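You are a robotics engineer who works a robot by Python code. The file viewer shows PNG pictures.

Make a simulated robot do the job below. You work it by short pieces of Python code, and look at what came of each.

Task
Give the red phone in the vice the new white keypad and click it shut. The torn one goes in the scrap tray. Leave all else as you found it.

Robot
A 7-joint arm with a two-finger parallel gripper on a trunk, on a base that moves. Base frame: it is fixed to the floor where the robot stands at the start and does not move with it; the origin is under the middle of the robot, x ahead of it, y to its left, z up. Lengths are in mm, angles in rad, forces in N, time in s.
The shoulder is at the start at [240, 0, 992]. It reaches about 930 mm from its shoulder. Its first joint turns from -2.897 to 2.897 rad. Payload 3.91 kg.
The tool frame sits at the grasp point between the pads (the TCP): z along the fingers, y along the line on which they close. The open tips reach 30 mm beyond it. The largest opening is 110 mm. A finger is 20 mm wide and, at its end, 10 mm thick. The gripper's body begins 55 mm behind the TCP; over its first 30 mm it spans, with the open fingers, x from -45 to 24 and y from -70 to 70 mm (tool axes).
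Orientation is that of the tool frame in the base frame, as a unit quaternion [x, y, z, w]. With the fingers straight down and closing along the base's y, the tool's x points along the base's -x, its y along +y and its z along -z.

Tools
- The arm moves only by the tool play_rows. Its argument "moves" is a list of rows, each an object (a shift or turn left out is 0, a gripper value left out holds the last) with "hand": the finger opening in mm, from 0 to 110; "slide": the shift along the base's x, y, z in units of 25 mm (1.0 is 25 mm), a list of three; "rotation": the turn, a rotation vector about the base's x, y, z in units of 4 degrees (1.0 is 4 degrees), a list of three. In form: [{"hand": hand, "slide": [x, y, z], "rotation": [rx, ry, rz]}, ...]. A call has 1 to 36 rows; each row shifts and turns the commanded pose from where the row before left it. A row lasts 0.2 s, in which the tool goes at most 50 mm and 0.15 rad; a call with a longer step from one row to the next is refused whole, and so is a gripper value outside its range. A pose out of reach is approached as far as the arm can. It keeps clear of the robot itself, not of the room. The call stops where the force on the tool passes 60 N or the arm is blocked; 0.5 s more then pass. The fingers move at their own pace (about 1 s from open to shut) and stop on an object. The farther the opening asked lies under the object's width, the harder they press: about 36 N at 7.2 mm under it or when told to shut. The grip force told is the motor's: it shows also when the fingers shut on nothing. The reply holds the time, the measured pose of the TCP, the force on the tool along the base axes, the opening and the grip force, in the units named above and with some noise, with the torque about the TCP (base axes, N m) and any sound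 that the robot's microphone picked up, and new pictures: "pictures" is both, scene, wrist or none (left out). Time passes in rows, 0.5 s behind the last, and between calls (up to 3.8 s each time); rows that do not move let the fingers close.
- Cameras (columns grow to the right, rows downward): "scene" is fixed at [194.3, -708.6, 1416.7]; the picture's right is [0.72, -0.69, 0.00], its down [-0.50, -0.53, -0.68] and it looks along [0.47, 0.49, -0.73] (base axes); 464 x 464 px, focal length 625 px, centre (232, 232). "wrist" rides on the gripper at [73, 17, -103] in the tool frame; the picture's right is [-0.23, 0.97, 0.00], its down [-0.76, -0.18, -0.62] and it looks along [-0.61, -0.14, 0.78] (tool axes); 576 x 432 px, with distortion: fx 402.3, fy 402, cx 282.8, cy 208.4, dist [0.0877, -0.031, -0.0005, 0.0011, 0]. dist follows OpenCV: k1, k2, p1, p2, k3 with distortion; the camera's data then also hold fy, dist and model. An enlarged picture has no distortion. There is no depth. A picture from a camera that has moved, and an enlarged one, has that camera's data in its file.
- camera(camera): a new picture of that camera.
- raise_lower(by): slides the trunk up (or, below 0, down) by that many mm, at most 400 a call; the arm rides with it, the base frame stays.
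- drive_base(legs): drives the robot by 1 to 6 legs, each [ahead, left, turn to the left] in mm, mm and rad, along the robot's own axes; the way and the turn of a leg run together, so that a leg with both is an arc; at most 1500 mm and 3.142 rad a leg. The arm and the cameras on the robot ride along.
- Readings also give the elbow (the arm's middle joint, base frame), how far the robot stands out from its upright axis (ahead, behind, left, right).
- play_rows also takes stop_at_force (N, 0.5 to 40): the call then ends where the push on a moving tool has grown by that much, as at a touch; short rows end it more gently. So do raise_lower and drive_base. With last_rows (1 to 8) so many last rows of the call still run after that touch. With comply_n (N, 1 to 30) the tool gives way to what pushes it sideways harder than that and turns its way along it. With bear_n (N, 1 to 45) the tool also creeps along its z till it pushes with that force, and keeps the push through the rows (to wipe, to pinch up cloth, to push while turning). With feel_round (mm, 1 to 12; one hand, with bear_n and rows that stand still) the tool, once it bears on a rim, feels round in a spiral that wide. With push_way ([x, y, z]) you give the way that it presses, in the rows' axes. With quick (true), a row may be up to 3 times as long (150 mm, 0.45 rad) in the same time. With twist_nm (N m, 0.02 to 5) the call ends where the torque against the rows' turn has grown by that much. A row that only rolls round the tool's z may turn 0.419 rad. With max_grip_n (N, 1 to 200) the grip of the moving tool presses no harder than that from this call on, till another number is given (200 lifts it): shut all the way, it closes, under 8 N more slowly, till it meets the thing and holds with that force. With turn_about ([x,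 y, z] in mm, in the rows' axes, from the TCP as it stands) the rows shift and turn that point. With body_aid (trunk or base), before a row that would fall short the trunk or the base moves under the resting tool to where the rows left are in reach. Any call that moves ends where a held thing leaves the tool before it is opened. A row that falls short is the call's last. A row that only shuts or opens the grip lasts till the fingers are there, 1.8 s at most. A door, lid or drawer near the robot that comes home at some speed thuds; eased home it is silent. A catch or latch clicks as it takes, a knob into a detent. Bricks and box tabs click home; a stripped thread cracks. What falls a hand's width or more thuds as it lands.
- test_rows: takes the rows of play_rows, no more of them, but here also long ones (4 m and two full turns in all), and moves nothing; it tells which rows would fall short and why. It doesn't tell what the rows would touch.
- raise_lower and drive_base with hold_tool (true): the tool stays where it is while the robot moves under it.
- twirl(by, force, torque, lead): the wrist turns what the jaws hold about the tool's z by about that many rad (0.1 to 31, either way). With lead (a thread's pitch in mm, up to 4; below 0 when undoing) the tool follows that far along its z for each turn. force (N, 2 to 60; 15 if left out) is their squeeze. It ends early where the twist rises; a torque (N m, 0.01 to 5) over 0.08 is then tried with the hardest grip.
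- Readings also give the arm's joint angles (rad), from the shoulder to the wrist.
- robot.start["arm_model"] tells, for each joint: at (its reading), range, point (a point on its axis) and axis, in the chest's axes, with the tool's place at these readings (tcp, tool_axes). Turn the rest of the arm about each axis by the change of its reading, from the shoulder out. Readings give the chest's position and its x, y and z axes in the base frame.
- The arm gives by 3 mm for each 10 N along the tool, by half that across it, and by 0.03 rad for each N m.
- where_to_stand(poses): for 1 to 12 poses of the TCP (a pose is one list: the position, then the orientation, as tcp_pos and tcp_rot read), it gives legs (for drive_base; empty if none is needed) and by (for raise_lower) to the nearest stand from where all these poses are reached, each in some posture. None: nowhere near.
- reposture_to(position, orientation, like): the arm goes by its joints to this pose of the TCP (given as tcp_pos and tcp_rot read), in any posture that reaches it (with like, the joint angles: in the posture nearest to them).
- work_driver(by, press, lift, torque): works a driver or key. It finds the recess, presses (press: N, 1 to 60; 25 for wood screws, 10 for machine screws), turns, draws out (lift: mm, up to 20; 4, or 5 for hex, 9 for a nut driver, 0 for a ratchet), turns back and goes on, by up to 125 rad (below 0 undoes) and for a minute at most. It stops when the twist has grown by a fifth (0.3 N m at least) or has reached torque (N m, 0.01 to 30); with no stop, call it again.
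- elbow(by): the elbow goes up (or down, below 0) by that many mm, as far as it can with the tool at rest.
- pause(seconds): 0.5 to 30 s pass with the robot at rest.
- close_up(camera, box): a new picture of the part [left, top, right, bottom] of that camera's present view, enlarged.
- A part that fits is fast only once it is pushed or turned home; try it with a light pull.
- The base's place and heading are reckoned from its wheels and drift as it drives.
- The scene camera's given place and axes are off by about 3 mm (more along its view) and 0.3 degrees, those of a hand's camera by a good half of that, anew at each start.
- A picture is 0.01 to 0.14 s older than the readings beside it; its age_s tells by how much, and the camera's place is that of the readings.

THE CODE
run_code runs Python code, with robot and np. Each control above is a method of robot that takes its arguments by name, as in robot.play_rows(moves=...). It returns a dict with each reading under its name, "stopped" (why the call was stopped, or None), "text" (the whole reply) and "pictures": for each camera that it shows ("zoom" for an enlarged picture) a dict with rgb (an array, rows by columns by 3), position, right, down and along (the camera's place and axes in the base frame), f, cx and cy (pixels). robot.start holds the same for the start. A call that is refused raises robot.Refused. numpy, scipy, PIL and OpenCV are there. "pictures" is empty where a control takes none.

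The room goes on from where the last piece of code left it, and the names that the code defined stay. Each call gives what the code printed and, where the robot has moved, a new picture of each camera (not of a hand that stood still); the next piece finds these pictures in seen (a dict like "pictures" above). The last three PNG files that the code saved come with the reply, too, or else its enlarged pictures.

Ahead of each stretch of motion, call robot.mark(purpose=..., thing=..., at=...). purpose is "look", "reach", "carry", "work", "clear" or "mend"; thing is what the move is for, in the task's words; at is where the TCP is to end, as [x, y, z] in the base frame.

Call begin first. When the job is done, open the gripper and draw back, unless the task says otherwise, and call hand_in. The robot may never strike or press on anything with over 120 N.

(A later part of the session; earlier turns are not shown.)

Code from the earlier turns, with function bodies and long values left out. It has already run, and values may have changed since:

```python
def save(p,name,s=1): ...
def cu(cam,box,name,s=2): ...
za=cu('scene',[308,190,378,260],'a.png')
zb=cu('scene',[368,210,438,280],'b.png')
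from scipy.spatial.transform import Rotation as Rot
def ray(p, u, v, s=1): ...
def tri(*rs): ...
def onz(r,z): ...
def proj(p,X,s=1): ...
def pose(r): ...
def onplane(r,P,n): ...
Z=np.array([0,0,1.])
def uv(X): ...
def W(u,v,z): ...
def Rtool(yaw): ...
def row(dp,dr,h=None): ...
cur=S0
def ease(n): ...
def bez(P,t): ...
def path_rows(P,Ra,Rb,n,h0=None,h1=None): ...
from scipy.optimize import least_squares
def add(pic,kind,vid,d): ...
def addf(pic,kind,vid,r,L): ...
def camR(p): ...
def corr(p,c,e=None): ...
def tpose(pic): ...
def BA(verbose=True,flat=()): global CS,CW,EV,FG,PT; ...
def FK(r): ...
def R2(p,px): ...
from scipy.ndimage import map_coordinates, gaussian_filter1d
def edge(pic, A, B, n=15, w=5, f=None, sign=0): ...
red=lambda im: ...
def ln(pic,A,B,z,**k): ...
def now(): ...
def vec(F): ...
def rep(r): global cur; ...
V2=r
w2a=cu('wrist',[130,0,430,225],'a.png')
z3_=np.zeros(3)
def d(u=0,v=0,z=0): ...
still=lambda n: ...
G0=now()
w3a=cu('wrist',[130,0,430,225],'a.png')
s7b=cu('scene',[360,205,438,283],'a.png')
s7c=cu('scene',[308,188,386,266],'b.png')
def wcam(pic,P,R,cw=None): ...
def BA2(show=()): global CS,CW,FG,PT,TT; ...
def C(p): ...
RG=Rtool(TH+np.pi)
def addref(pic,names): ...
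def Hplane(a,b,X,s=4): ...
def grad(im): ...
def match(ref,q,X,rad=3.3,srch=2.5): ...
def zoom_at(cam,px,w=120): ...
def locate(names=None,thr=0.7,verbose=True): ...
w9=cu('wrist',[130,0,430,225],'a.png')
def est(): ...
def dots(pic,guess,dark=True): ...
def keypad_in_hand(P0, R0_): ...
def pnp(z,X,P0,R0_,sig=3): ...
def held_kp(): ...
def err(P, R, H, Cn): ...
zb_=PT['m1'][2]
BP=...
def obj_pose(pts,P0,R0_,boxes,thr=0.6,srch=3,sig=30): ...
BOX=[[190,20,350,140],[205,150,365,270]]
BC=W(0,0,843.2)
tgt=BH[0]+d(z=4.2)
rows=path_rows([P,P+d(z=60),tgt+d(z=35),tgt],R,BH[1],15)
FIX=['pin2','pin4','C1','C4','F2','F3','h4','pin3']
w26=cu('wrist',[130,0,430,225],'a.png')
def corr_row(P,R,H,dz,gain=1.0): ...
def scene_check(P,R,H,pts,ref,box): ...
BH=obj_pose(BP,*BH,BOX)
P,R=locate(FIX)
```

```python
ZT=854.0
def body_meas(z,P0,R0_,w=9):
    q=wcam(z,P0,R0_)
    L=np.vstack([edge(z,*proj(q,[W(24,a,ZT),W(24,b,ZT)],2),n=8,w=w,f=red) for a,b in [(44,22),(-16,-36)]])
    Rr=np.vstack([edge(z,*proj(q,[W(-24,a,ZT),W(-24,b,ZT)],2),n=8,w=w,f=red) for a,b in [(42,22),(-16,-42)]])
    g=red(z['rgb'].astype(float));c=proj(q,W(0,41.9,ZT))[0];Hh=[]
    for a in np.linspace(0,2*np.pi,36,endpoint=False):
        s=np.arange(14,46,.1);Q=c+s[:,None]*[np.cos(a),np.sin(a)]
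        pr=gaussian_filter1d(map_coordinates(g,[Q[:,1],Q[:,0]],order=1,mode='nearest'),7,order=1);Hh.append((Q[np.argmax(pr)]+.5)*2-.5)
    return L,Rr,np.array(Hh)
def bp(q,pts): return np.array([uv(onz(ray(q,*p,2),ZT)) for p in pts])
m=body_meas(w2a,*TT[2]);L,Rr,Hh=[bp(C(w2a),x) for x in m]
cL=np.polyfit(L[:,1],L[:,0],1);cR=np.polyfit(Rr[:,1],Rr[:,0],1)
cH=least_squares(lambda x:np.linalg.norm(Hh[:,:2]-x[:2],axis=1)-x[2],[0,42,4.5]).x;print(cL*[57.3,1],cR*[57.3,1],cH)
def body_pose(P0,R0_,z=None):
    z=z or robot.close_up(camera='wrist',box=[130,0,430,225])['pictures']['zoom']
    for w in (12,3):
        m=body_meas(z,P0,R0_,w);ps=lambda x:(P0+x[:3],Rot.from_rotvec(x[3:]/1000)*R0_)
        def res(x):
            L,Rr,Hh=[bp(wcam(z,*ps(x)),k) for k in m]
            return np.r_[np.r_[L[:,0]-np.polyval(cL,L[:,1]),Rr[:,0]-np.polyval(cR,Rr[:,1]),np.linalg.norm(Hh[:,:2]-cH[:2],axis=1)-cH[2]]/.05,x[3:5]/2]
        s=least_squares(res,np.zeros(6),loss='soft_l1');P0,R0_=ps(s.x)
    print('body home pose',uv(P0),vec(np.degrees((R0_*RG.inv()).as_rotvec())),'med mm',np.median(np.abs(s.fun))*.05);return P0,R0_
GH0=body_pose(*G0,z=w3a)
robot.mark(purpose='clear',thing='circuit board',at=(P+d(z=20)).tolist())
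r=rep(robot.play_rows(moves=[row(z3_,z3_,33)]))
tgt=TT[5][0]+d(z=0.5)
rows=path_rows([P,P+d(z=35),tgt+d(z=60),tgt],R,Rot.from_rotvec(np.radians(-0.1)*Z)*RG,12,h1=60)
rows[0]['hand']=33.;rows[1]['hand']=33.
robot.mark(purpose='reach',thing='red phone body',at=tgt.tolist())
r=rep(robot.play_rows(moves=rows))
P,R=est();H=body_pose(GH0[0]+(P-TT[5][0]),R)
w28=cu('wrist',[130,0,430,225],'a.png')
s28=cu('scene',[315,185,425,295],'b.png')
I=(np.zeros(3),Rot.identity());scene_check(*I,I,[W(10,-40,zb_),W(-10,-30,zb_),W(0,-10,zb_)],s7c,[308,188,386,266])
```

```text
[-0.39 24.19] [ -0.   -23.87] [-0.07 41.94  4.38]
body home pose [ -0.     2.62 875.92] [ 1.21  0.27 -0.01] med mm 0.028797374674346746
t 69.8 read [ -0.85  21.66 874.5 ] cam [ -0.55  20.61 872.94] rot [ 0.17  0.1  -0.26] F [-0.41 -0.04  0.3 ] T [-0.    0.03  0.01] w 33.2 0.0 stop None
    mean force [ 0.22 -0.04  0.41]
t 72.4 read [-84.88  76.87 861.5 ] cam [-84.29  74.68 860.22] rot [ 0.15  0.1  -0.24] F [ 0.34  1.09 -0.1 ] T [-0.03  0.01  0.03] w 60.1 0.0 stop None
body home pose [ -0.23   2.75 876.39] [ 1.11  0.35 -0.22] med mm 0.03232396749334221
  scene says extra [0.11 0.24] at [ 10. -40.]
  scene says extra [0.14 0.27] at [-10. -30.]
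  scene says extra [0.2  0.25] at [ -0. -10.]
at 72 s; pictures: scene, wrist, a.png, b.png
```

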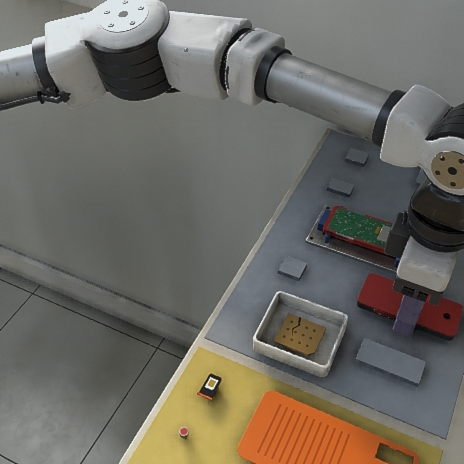

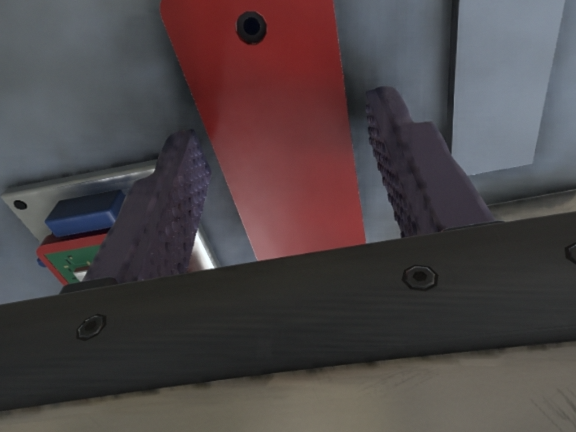

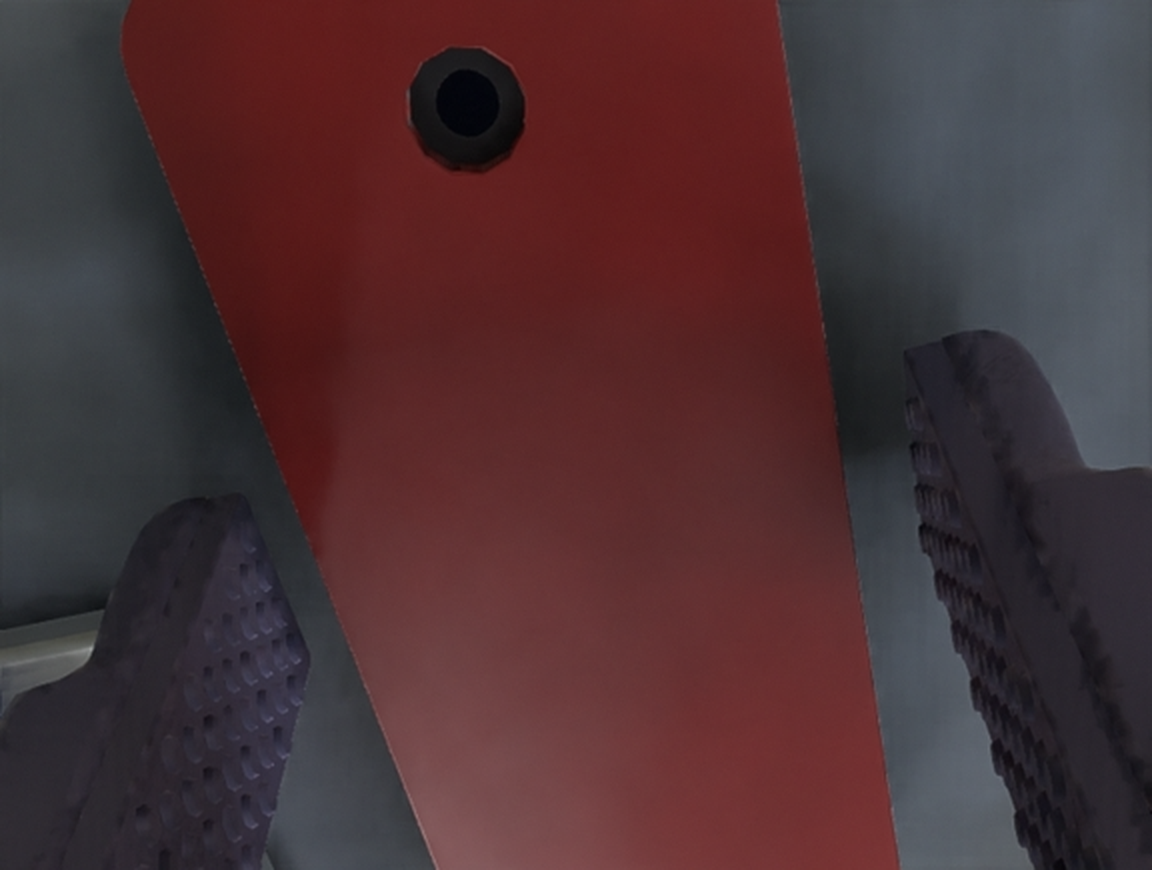

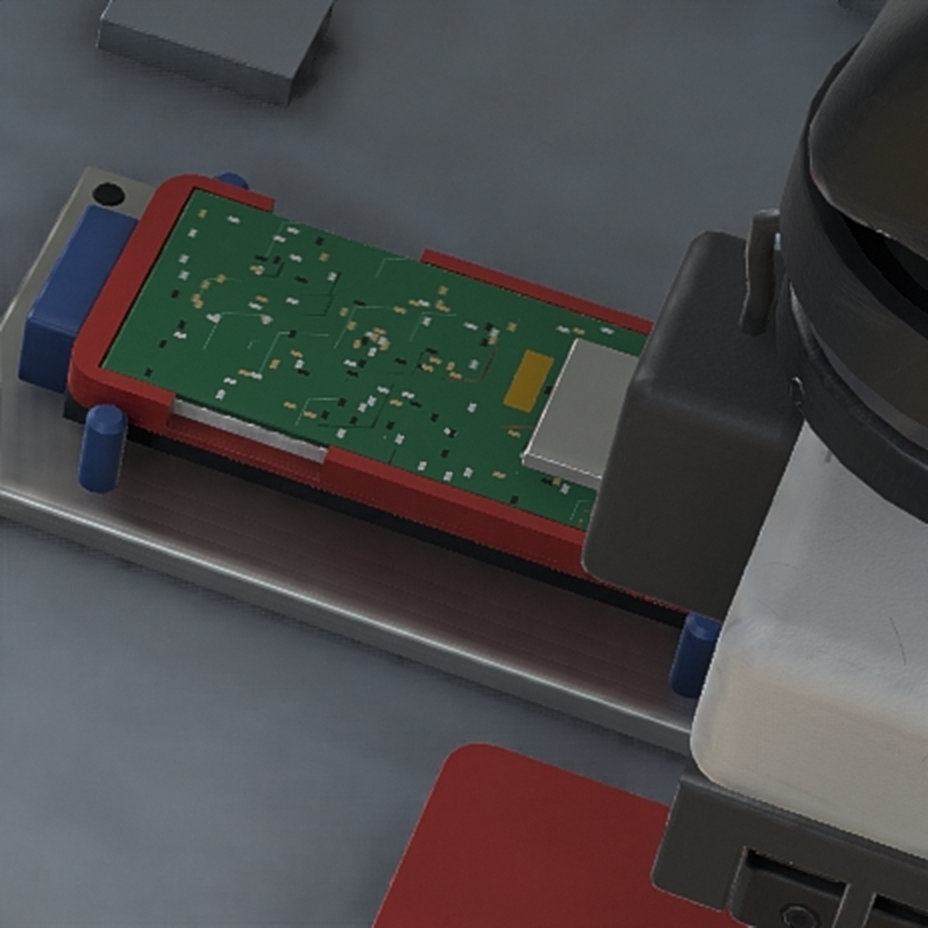

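```python
m=body_meas(w2a,*TT[2],w=3);L,Rr,Hh=[bp(C(w2a),x) for x in m];print(L[:,0],Rr[:,0])
cL=np.array([0,np.median(L[:,0])]);cR=np.array([0,np.median(Rr[:,0])])
body_pose(*TT[2],z=w2a);print(vec(np.degrees((TT[2][1]*RG.inv()).as_rotvec())))
GH0=body_pose(*G0,z=w3a)
r=rep(robot.play_rows(moves=[row(z3_,z3_,53),row(z3_,z3_,38)]+still(2),max_grip_n=200))
P,R=est();GH=body_pose(GH0[0],R)
w29=cu('wrist',[130,0,430,225],'a.png')
s29=cu('scene',[348,245,464,361],'b.png')
```

```text
[24.   24.   24.   24.02 24.   24.02 24.04 24.   24.02 24.02 24.02 24.02 24.02 24.07 24.45 23.5 ] [-23.88 -23.87 -23.87 -23.86 -23.85 -23.88 -23.91 -23.87 -23.87 -23.83 -23.86 -23.94 -23.9  -23.88 -23.81 -23.85]
body home pose [  0.24   2.37 876.61] [0.15 0.09 0.05] med mm 0.032656572350830526
[ 0.25 -0.13  0.04]
body home pose [ -0.07   2.32 875.49] [0.27 0.35 0.04] med mm 0.02771127747430846
t 74.0 read [-84.75  76.81 861.5 ] cam [-84.24  74.59 860.22] rot [ 0.14  0.11 -0.23] F [-0.02  0.63  0.1 ] T [-0.03  0.02  0.03] w 47.3 33.4 stop None
    mean force [ 0.16 -0.2   0.25]
body home pose [ -0.28   2.28 875.88] [ 0.06  0.8  -0.13] med mm 0.03411788850947417
at 74 s; pictures: scene, wrist, a.png, b.png
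```

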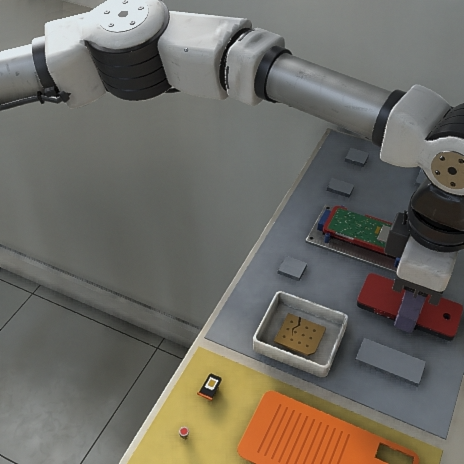

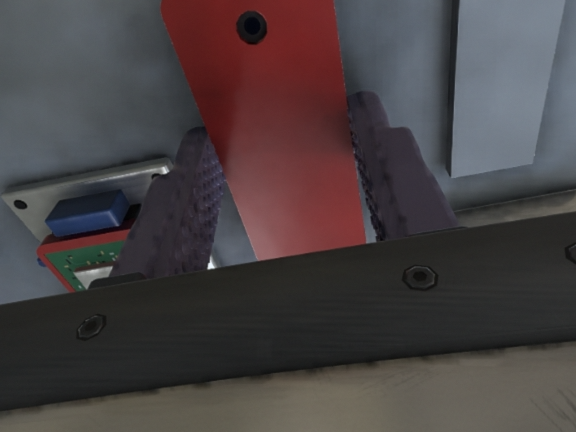

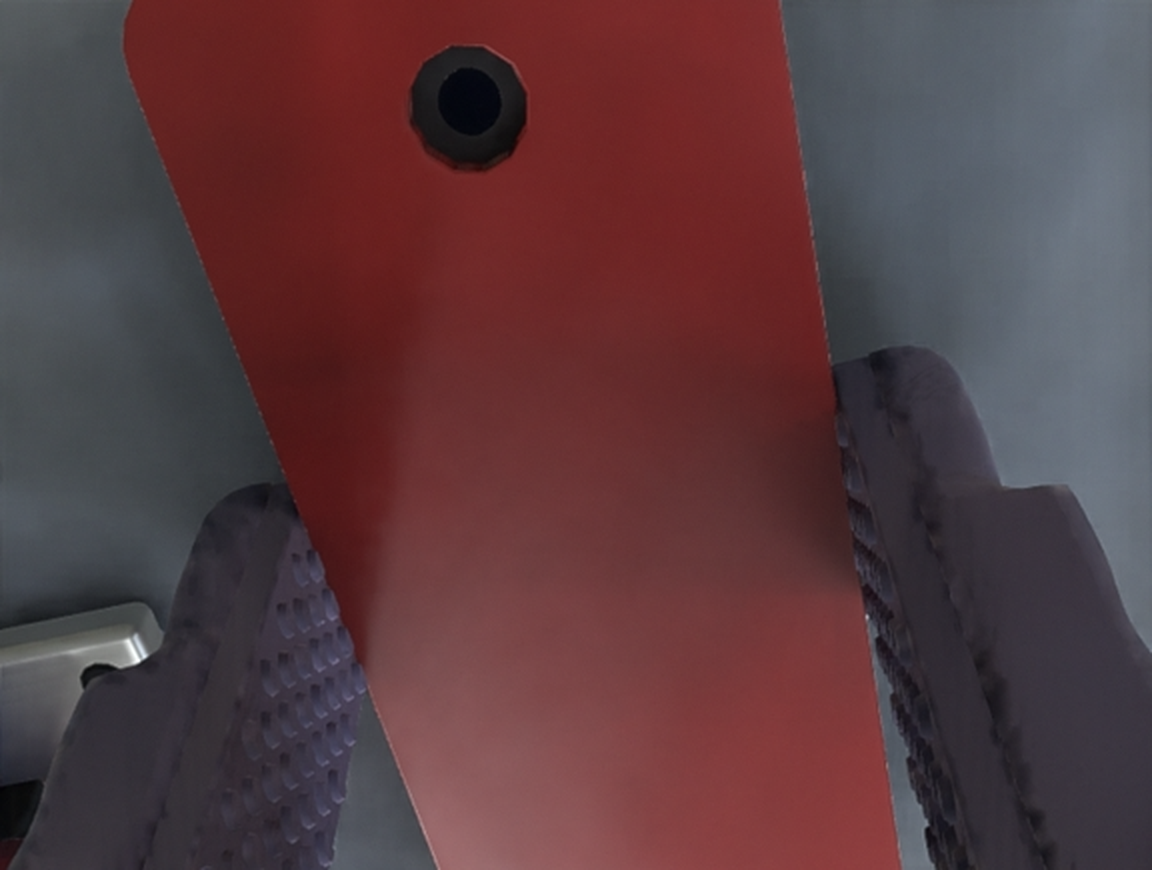

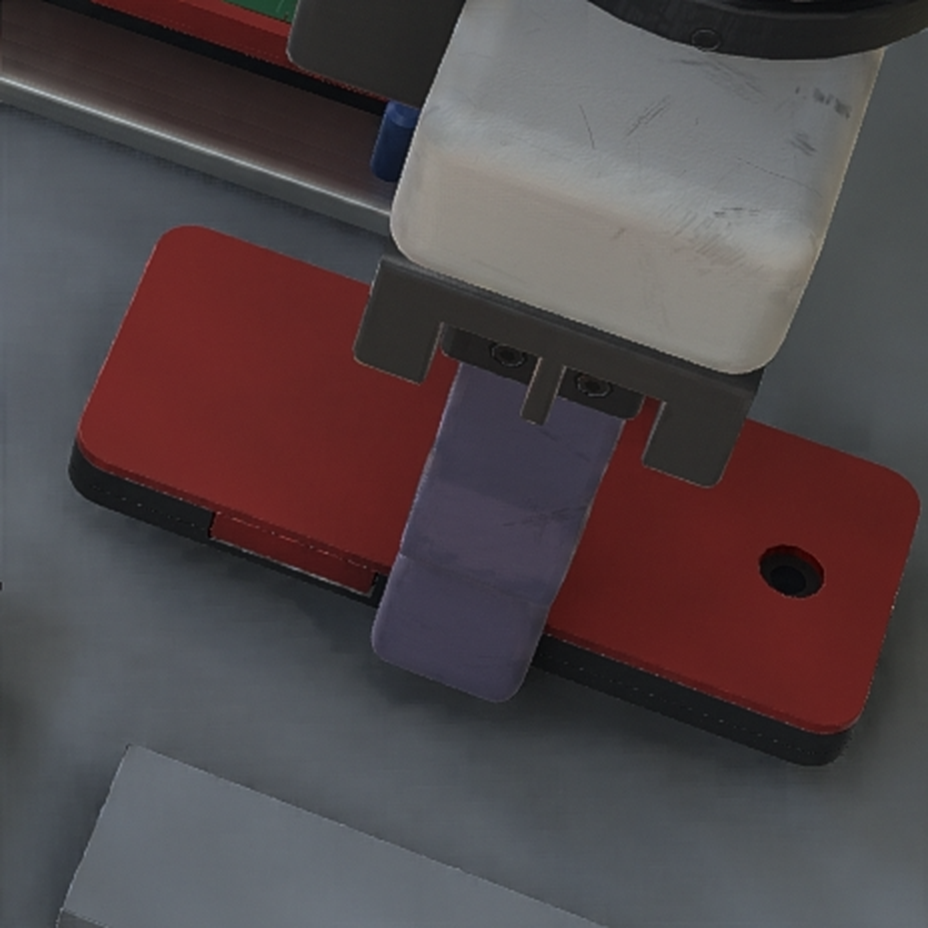

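```python
def body_pose2(P0,R0_,z=None):
    z=z or robot.close_up(camera='wrist',box=[130,0,430,225])['pictures']['zoom']
    for w in (8,3):
        m=body_meas(z,P0,R0_,w);ps=lambda x:(P0+x[:3],Rot.from_rotvec(Z*x[3]/1000)*R0_)
        def res(x):
            L,Rr,Hh=[bp(wcam(z,*ps(x)),k) for k in m]
            return np.r_[L[:,0]-cL[1],Rr[:,0]-cR[1],np.linalg.norm(Hh[:,:2]-cH[:2],axis=1)-cH[2]]/.05
        s=least_squares(res,np.zeros(4),loss='soft_l1');P0,R0_=ps(s.x)
    print('body home pose',uv(P0),vec(np.degrees((R0_*RG.inv()).as_rotvec())),'med mm',np.median(np.abs(s.fun))*.05);return P0,R0_
P,R=locate(['h4','B1','B4','p1'])
GH=body_pose2(GH[0],R);GC=W(0,0,844)
tgt=GH[0]+d(z=6.5)
rows=path_rows([P,P+d(z=65),tgt+d(z=35),tgt],R,GH[1],13)
robot.mark(purpose='carry',thing='red phone body',at=GH[0].tolist())
r=rep(robot.play_rows(moves=rows))
w2=C(V2['pictures']['wrist']) if 'wrist' in V2['pictures'] else None
P,R=locate(['C1','C4','F2','F3','pin4','pin1','h1']);e,Q=err(P,R,GH,GC)
GP=[W(21.5,-53.5,ZT),W(-21.5,-53.5,ZT)];GP2=[W(0,41.9,ZT),W(21.5,53.5,ZT)]
scene_check(P,R,GH,GP,za,[308,190,386,268]);scene_check(P,R,GH,GP2,zb,[360,205,438,283])
w30=cu('wrist',[130,0,430,225],'a.png')
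s30=cu('scene',[315,175,425,285],'b.png')
```

```text
h4(0.99 0.5) B1(0.99 0.3) B4(0.93 0.4) p1(0.89 0.5)
LOC [-84.63  76.02 860.85] rot deg [ 0.18  0.07 -0.12] shift [-0.14  0.33 -0.01]
body home pose [  0.02   2.37 876.14] [ 0.18  0.07 -0.15] med mm 0.05027247758448006
t 77.1 read [ -1.41   3.55 883.3 ] cam [ -0.03   2.62 883.11] rot [ 0.23  0.04 -0.11] F [ 0.38  0.14 -0.2 ] T [ 0.02 -0.02 -0.01] w 47.5 32.9 stop None
C1(0.94 0.3) C4(0.97 0.2) F2(0.97 0.1) F3(0.98 0.4)
LOC [  0.29   2.71 882.8 ] rot deg [ 0.27  0.05 -0.13] shift [ 1.01 -0.38 -0.4 ]
PART off home [0.26 0.28 6.66] deg [ 0.1  -0.02  0.03]
  scene says extra [-0.37  0.08] at [ 21.5 -53.5]
  scene says extra [-0.45  0.02] at [-21.5 -53.5]
  scene says extra [-0.25  0.  ] at [ 0.  41.9]
  scene says extra [-0.01 -0.14] at [21.5 53.5]
at 77 s; pictures: scene, wrist, a.png, b.png
```

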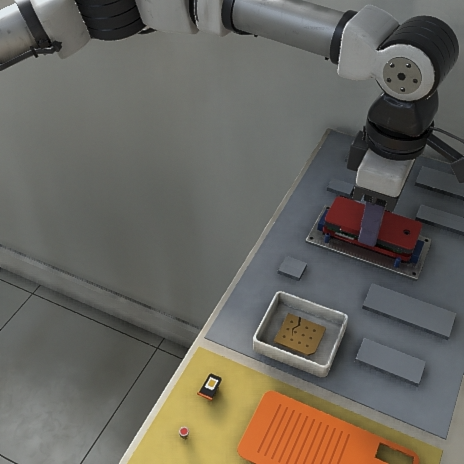

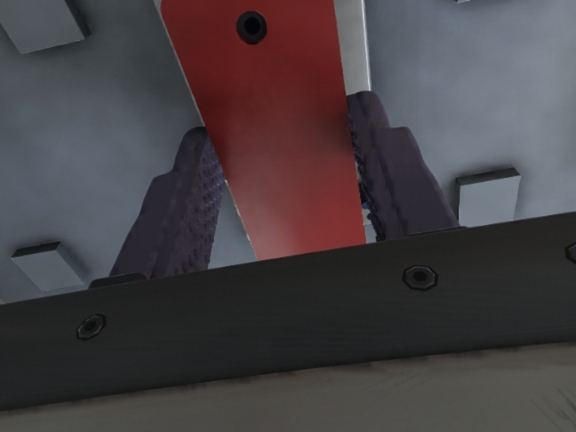

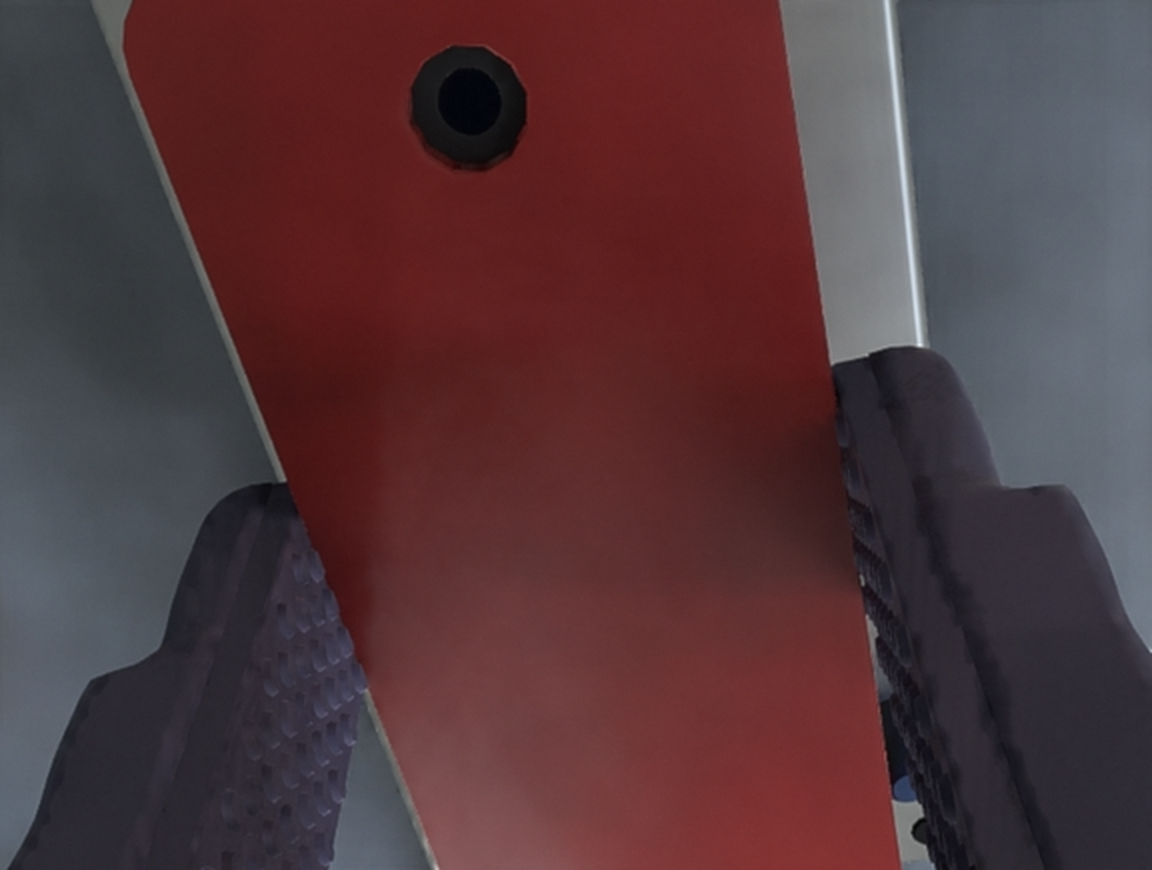

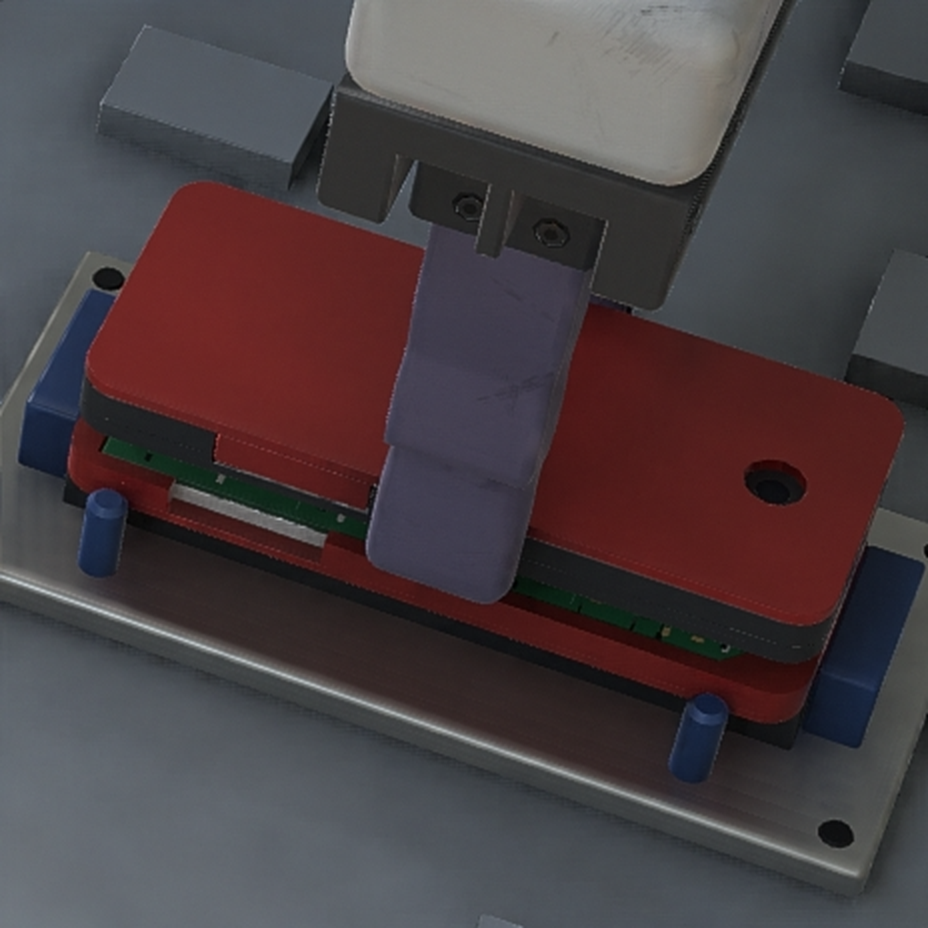

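```python
r=rep(robot.play_rows(moves=[row(d(-0.1,-0.22,-1.5),z3_),row(d(z=-1.5),z3_)]+[row(d(z=-1.0),z3_) for _ in range(8)],stop_at_force=4))
def chk():
    P,R=locate(['C1','C4','F2','F3']);e,Q=err(P,R,GH,GC)
    scene_check(P,R,GH,GP,za,[308,190,386,268]);scene_check(P,R,GH,GP2,zb,[360,205,438,283]);return P,R
P,R=chk()
s31=cu('scene',[315,175,425,285],'b.png')
```

```text
t 79.1 read [ -0.09   4.03 877.6 ] cam [  0.13   1.25 878.24] rot [ 0.25  0.04 -0.17] F [ 0.89 -0.1   1.2 ] T [-0.02  0.02 -0.02] w 47.5 32.7 stop stopped in row 8: the force on the tool changed by as much as was asked; the commanded pose now lies on the row's line, as far along as the tool got
    stopped in row 8 the force on the tool changed by as much as was asked; the commanded pose now lies on the row's line, as far along as the tool got
C1(0.92 0.3) C4(0.96 0.2) F2(0.97 0.2) F3(0.99 0.2)
LOC [  0.05   2.46 877.63] rot deg [ 0.27  0.04 -0.16] shift [ 0.04 -0.18 -0.29]
PART off home [0.02 0.04 1.49] deg [ 0.1  -0.03 -0.  ]
  scene says extra [-0.66  0.06] at [ 21.5 -53.5]
  scene says extra [-0.63  0.13] at [-21.5 -53.5]
  scene says extra [-0.29  0.01] at [ 0.  41.9]
  scene says extra [-0.23 -0.07] at [21.5 53.5]
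at 79 s; pictures: scene, wrist, b.png
```

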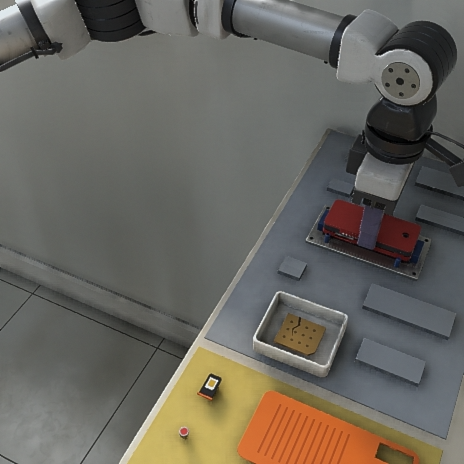

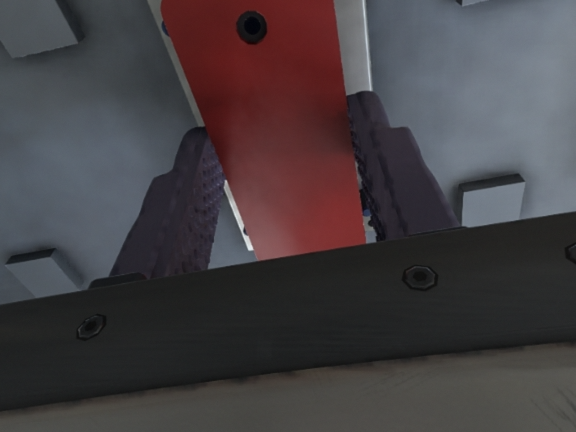

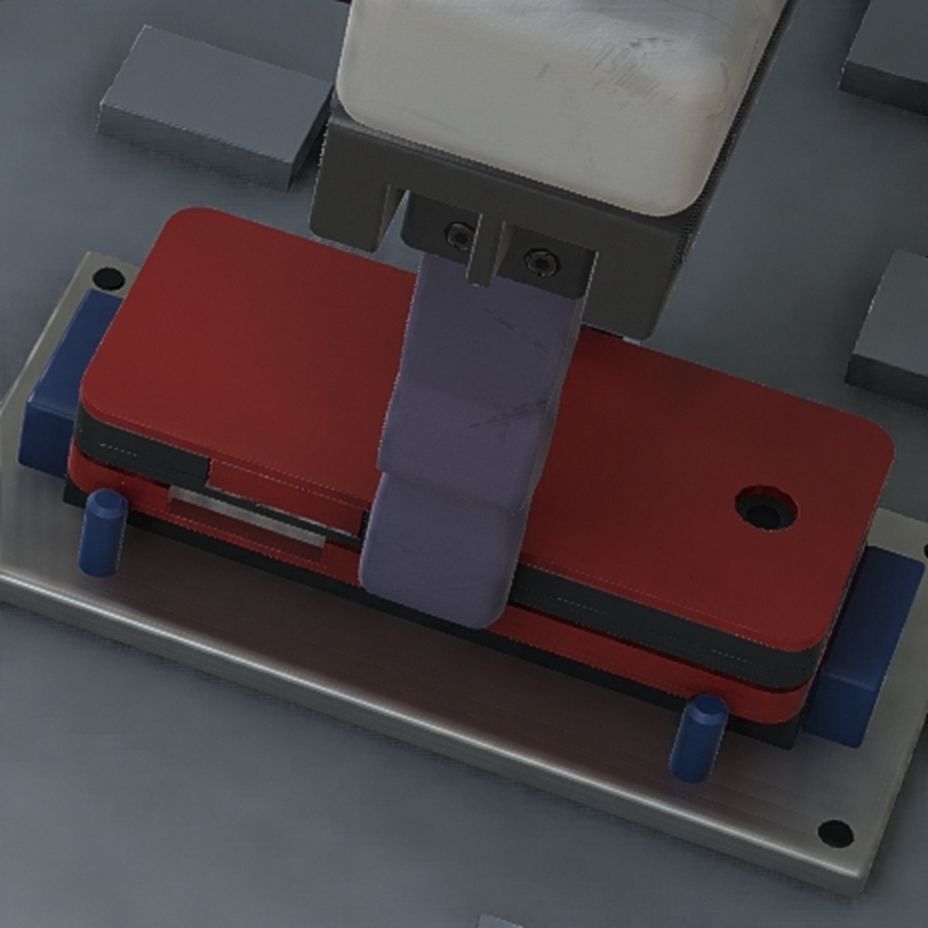

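```python
robot.mark(purpose='work',thing='red phone body',at=GH[0].tolist())
r=rep(robot.play_rows(moves=[row(d(z=-1.1),z3_) for _ in range(11)],stop_at_force=25))
print(r['text'])
GH=body_pose2(*GH);P,R=chk()
scene_check(*I,I,GP,za,[308,190,386,268]);scene_check(*I,I,GP2,zb,[360,205,438,283])
s32=cu('scene',[315,175,425,285],'b.png')
```

```text
t 81.5 read [ -0.02   2.67 876.6 ] cam [ -0.11   1.01 875.69] rot [ 0.08  0.26 -0.1 ] F [ 1.85  0.47 19.5 ] T [ 0.16 -0.07  0.  ] w 47.5 33.0 stop None
    heard snap
t: 81.5
tcp_pos: [691.4, -439.4, 876.6]
tcp_rot: [0.82, -0.573, 0.0, -0.002]
force: [1.9, 0.2, 19.5]
ft_torque: [0.13, 0.12, 0.0]
grip_width: 47.5
gripper_force: 33.0
joint angles: [0.182, 1.803, 1.667, 1.176, 1.321, 1.576, -0.129]
elbow: [579.8, -100.2, 1072.5]
joints allow a turn about the tool's z of: [3.142, -2.967]
trunk travel left (down, up): [-506.0, 176.0]
robot x, y, heading: [0.7, -0.4, 0.003]
stands out: [752.0, 340.0, 340.0, 540.0]
chest position: [139.3, 0.0, 991.0]
chest axes: [[1.0, 0.0, 0.0015], [0.0, 1.0, -0.001], [-0.0015, 0.001, 1.0]]
heard: snap
body home pose [  0.02   2.44 876.39] [ 0.18  0.07 -0.18] med mm 0.043361285517147685
C1(0.91 0.2) C4(0.97 0.2) F3(0.98 0.0)
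LOC [ -0.07   2.3  876.3 ] rot deg [ 0.1   0.23 -0.14] shift [0.   0.46 0.15]
PART off home [ 0.  -0.1 -0.1] deg [-0.07  0.16  0.05]
  scene says extra [0.01 0.14] at [ 21.5 -53.5]
  scene says extra [0.09 0.04] at [-21.5 -53.5]
  scene says extra [0.1  0.12] at [ 0.  41.9]
  scene says extra [0.14 0.04] at [21.5 53.5]
  scene says extra [-0.33 -0.02] at [ 21.5 -53.5]
  scene says extra [-0.25  0.03] at [-21.5 -53.5]
  scene says extra [0.09 0.  ] at [ 0.  41.9]
  scene says extra [ 0.12 -0.03] at [21.5 53.5]
at 82 s; pictures: scene, wrist, b.png
```

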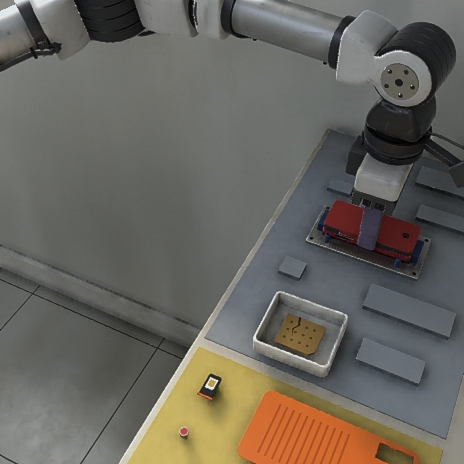

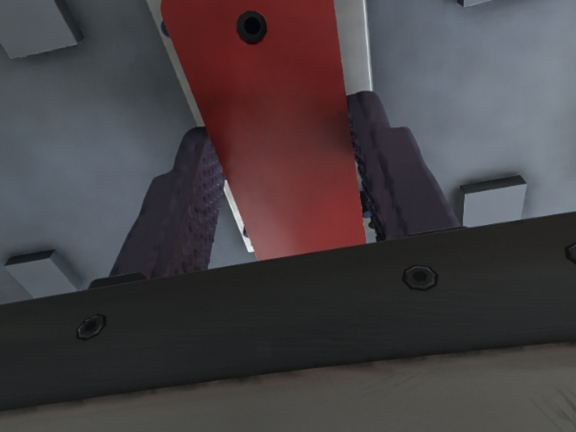

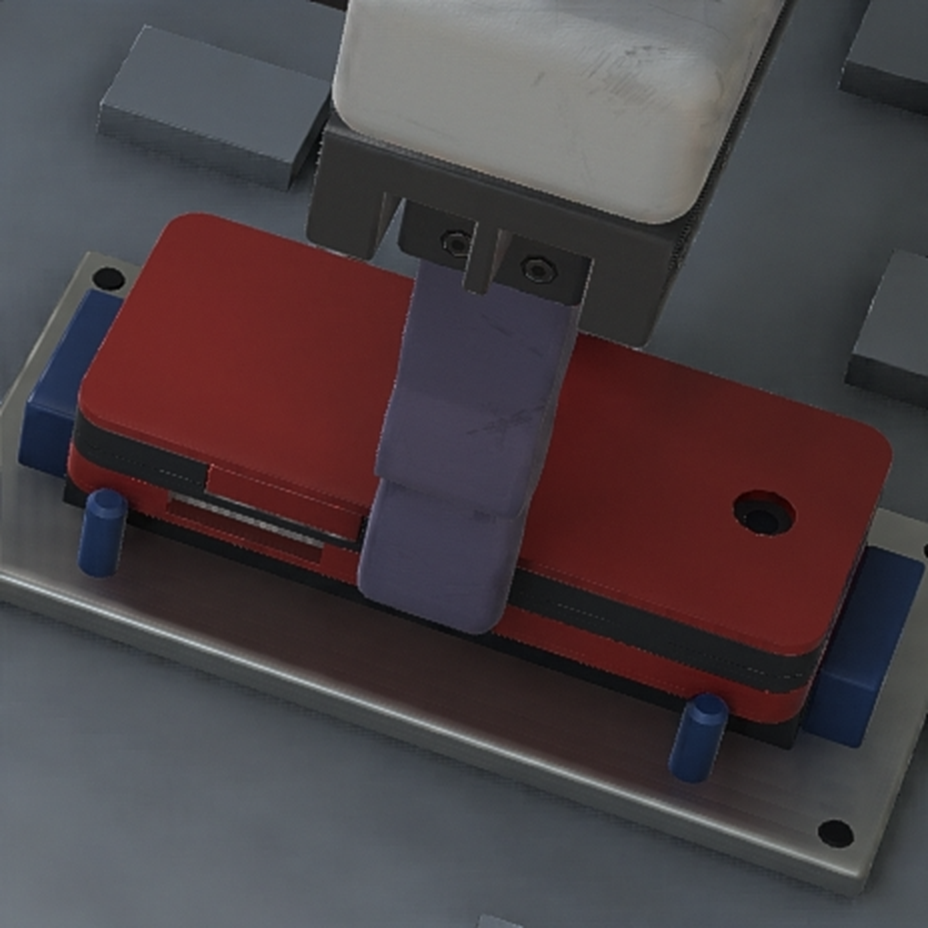

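```python
robot.mark(purpose='work',thing='red phone body',at=GH[0].tolist())
F0=cur['force'][2]
r=rep(robot.play_rows(moves=[row(d(z=2),z3_) for _ in range(3)]))
F1=r['force'][2];k=(F0-F1)/6;print('N/mm',k)
if F1>0 and 'heard' not in r:
    dz=(F1+3.0)/max(k,1.6)
    r=rep(robot.play_rows(moves=[row(d(z=dz/4),z3_) for _ in range(4)]+still(3)))
scene_check(*I,I,GP,za,[308,190,386,268]);scene_check(*I,I,GP2,zb,[360,205,438,283])
s33=cu('scene',[315,175,425,285],'b.png')
```

```text
t 82.4 read [ -0.02   2.67 876.6 ] cam [  0.     1.02 875.71] rot [ 0.11  0.22 -0.1 ] F [1.07 0.29 9.  ] T [ 0.04 -0.02  0.  ] w 47.5 32.3 stop None
N/mm 1.75
t 83.9 read [  0.04   2.8  876.7 ] cam [  0.18   1.51 875.47] rot [ 0.25  0.15 -0.21] F [-0.61 -0.65 -5.1 ] T [-0.04  0.    0.  ] w 47.5 32.1 stop None
    mean force [-0.64 -0.4  -4.64]
    heard pop
  scene says extra [-0.02  0.01] at [ 21.5 -53.5]
  scene says extra [ 0.02 -0.02] at [-21.5 -53.5]
  scene says extra [0.06 0.  ] at [ 0.  41.9]
  scene says extra [-0.01 -0.02] at [21.5 53.5]
at 84 s; pictures: scene, wrist, b.png
```

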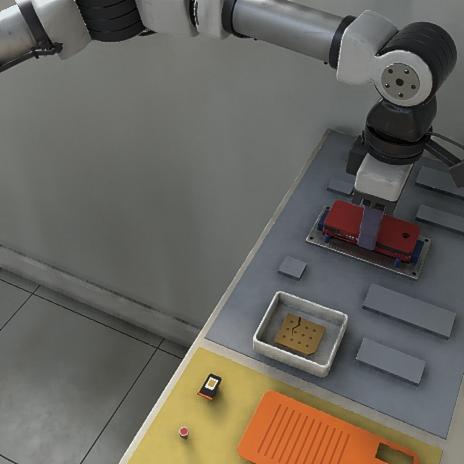

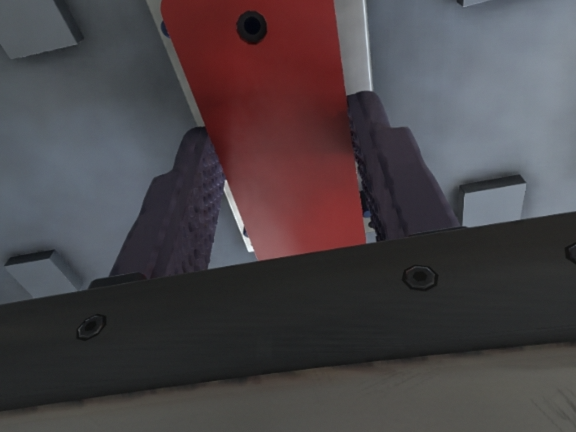

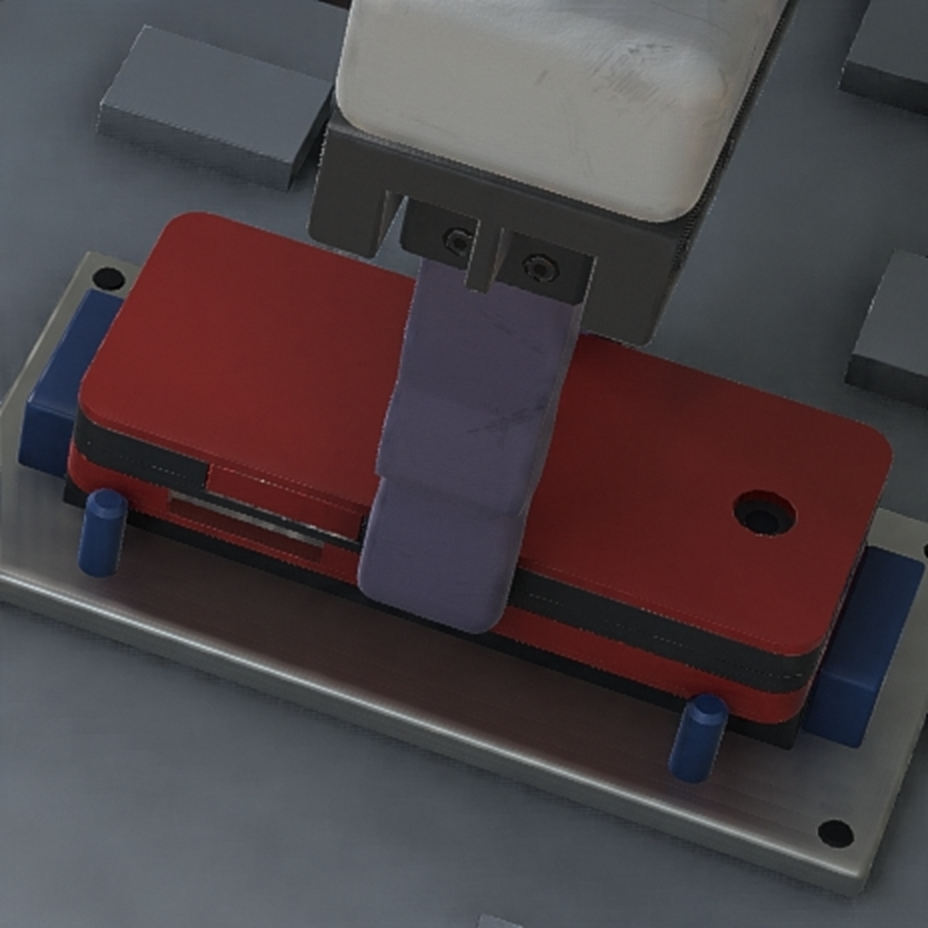

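```python
print(cur['text'])
r=rep(robot.pause(seconds=0.5))
za2=cu('scene',[308,190,378,260],'a.png')
zb2=cu('scene',[368,210,438,280],'b.png')
w33=cu('wrist',[130,0,430,225],'c.png')
body_pose2(*GH,z=w33)
```

```text
t: 83.9
tcp_pos: [691.5, -439.5, 876.7]
tcp_rot: [0.82, -0.573, -0.002, -0.001]
force: [-0.8, 0.4, -5.1]
mean force: [-0.74, 0.15, -4.64]
ft_torque: [-0.04, -0.02, 0.0]
grip_width: 47.5
gripper_force: 32.1
joint angles: [0.18, 1.806, 1.665, 1.18, 1.316, 1.58, -0.129]
elbow: [580.0, -94.9, 1073.2]
joints allow a turn about the tool's z of: [3.142, -2.967]
trunk travel left (down, up): [-506.0, 176.0]
robot x, y, heading: [0.7, -0.4, 0.003]
stands out: [752.0, 340.0, 340.0, 540.0]
chest position: [139.9, 0.1, 991.1]
chest axes: [[1.0, 0.0, -0.0004], [0.0, 1.0, 0.0002], [0.0004, -0.0002, 1.0]]
heard: pop
t 84.4 read [  0.04   2.8  876.7 ] cam [  0.26   1.54 875.47] rot [ 0.25  0.15 -0.2 ] F [-1.35 -1.25 -6.1 ] T [-0.01  0.03 -0.01] w 47.5 32.7 stop None
    mean force [-0.83 -0.57 -5.67]
body home pose [  0.03   2.42 876.37] [ 0.18  0.07 -0.18] med mm 0.04270933749667449
at 84 s; pictures: scene, wrist, a.png, b.png, c.png
```

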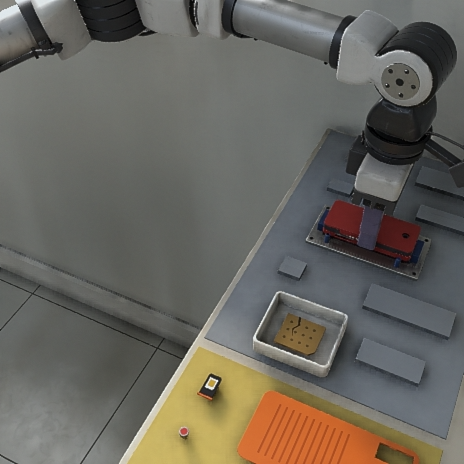

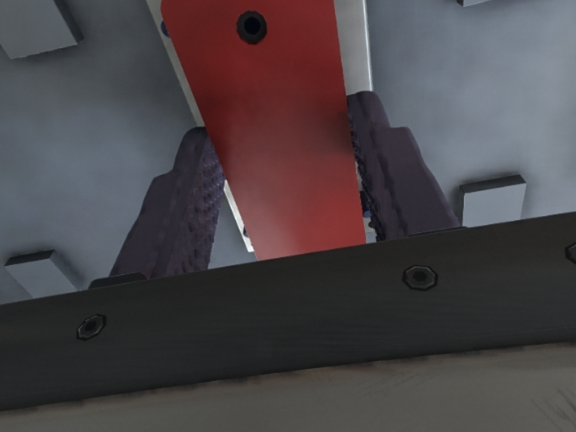

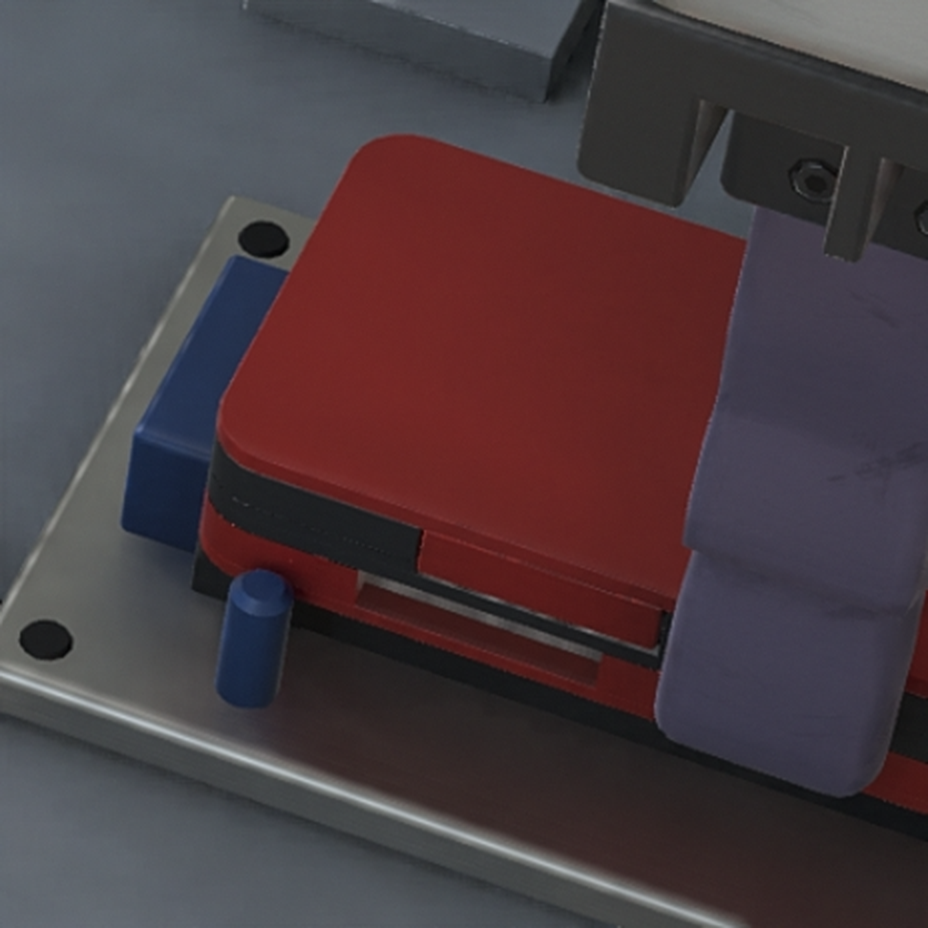

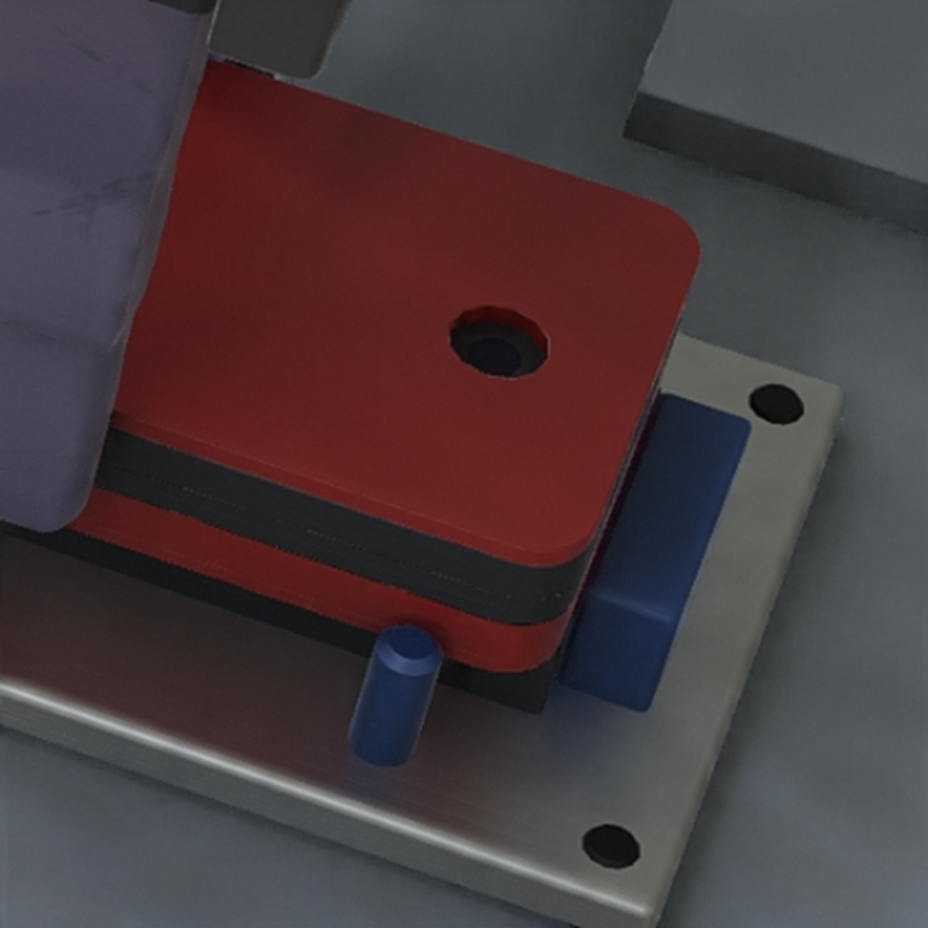

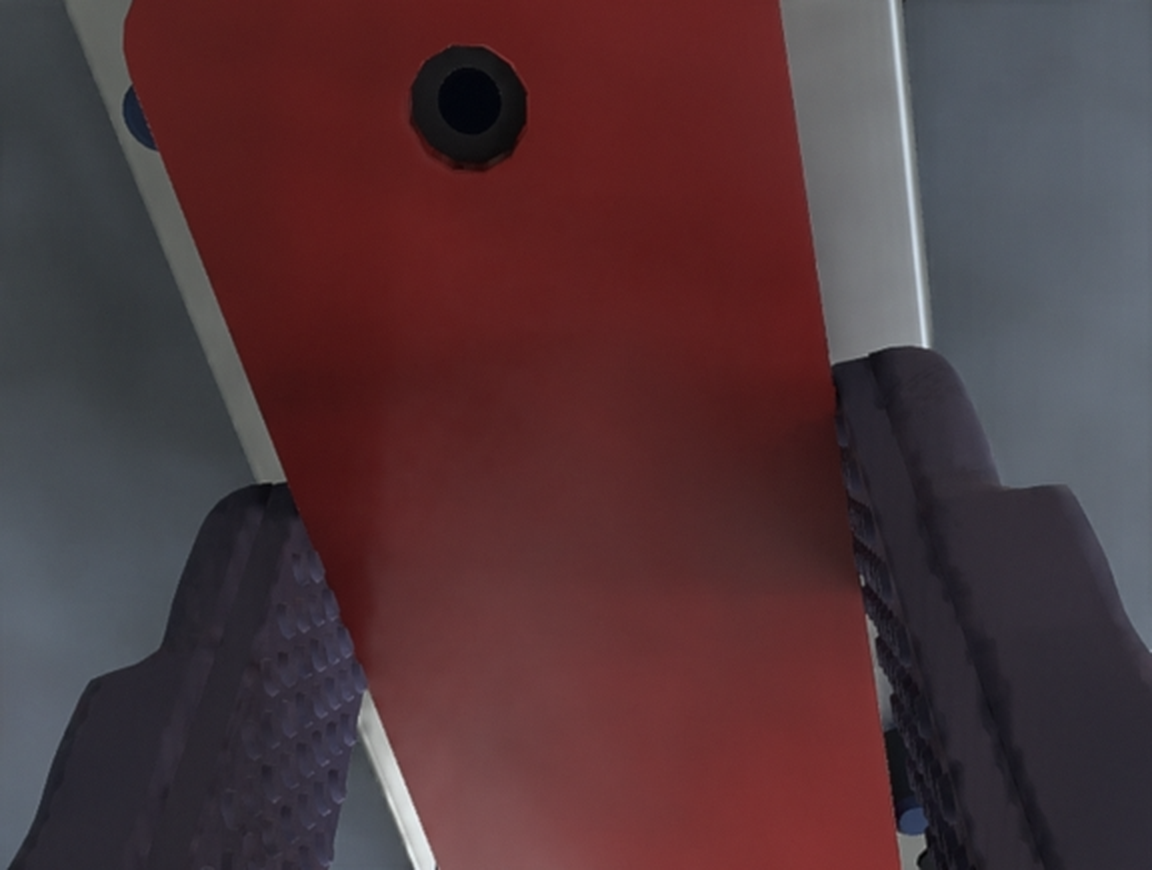

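```python
robot.mark(purpose='clear',thing='red phone body',at=W(0,2,889).tolist())
r=rep(robot.play_rows(moves=[row(d(z=-1.7),z3_),row(d(z=-1.6),z3_),row(z3_,z3_),row(z3_,z3_,56)]))
scene_check(*I,I,GP,za,[308,190,386,268]);scene_check(*I,I,GP2,zb,[360,205,438,283])
P,R=locate(['C1','C4','F2','F3'])
za3=cu('scene',[308,190,378,260],'a.png')
```

```text
t 85.7 read [  0.32   4.08 874.7 ] cam [ -0.44   2.11 873.49] rot [ 0.17  0.23 -0.24] F [ 0.22 -0.02  0.3 ] T [-0.    0.01  0.  ] w 56.4 0.1 stop None
    mean force [-0.2  -0.07  1.34]
    heard snap
  scene says extra [-0.08  0.06] at [ 21.5 -53.5]
  scene says extra [-0.12 -0.01] at [-21.5 -53.5]
  scene says extra [ 0.01 -0.01] at [ 0.  41.9]
  scene says extra [-0.05 -0.04] at [21.5 53.5]
C1(0.92 0.4) C4(0.96 0.2) F3(0.99 0.3)
LOC [ -0.     2.42 874.57] rot deg [ 0.2   0.1  -0.16] shift [ 0.06 -0.67  0.48]
at 86 s; pictures: scene, wrist, a.png
```

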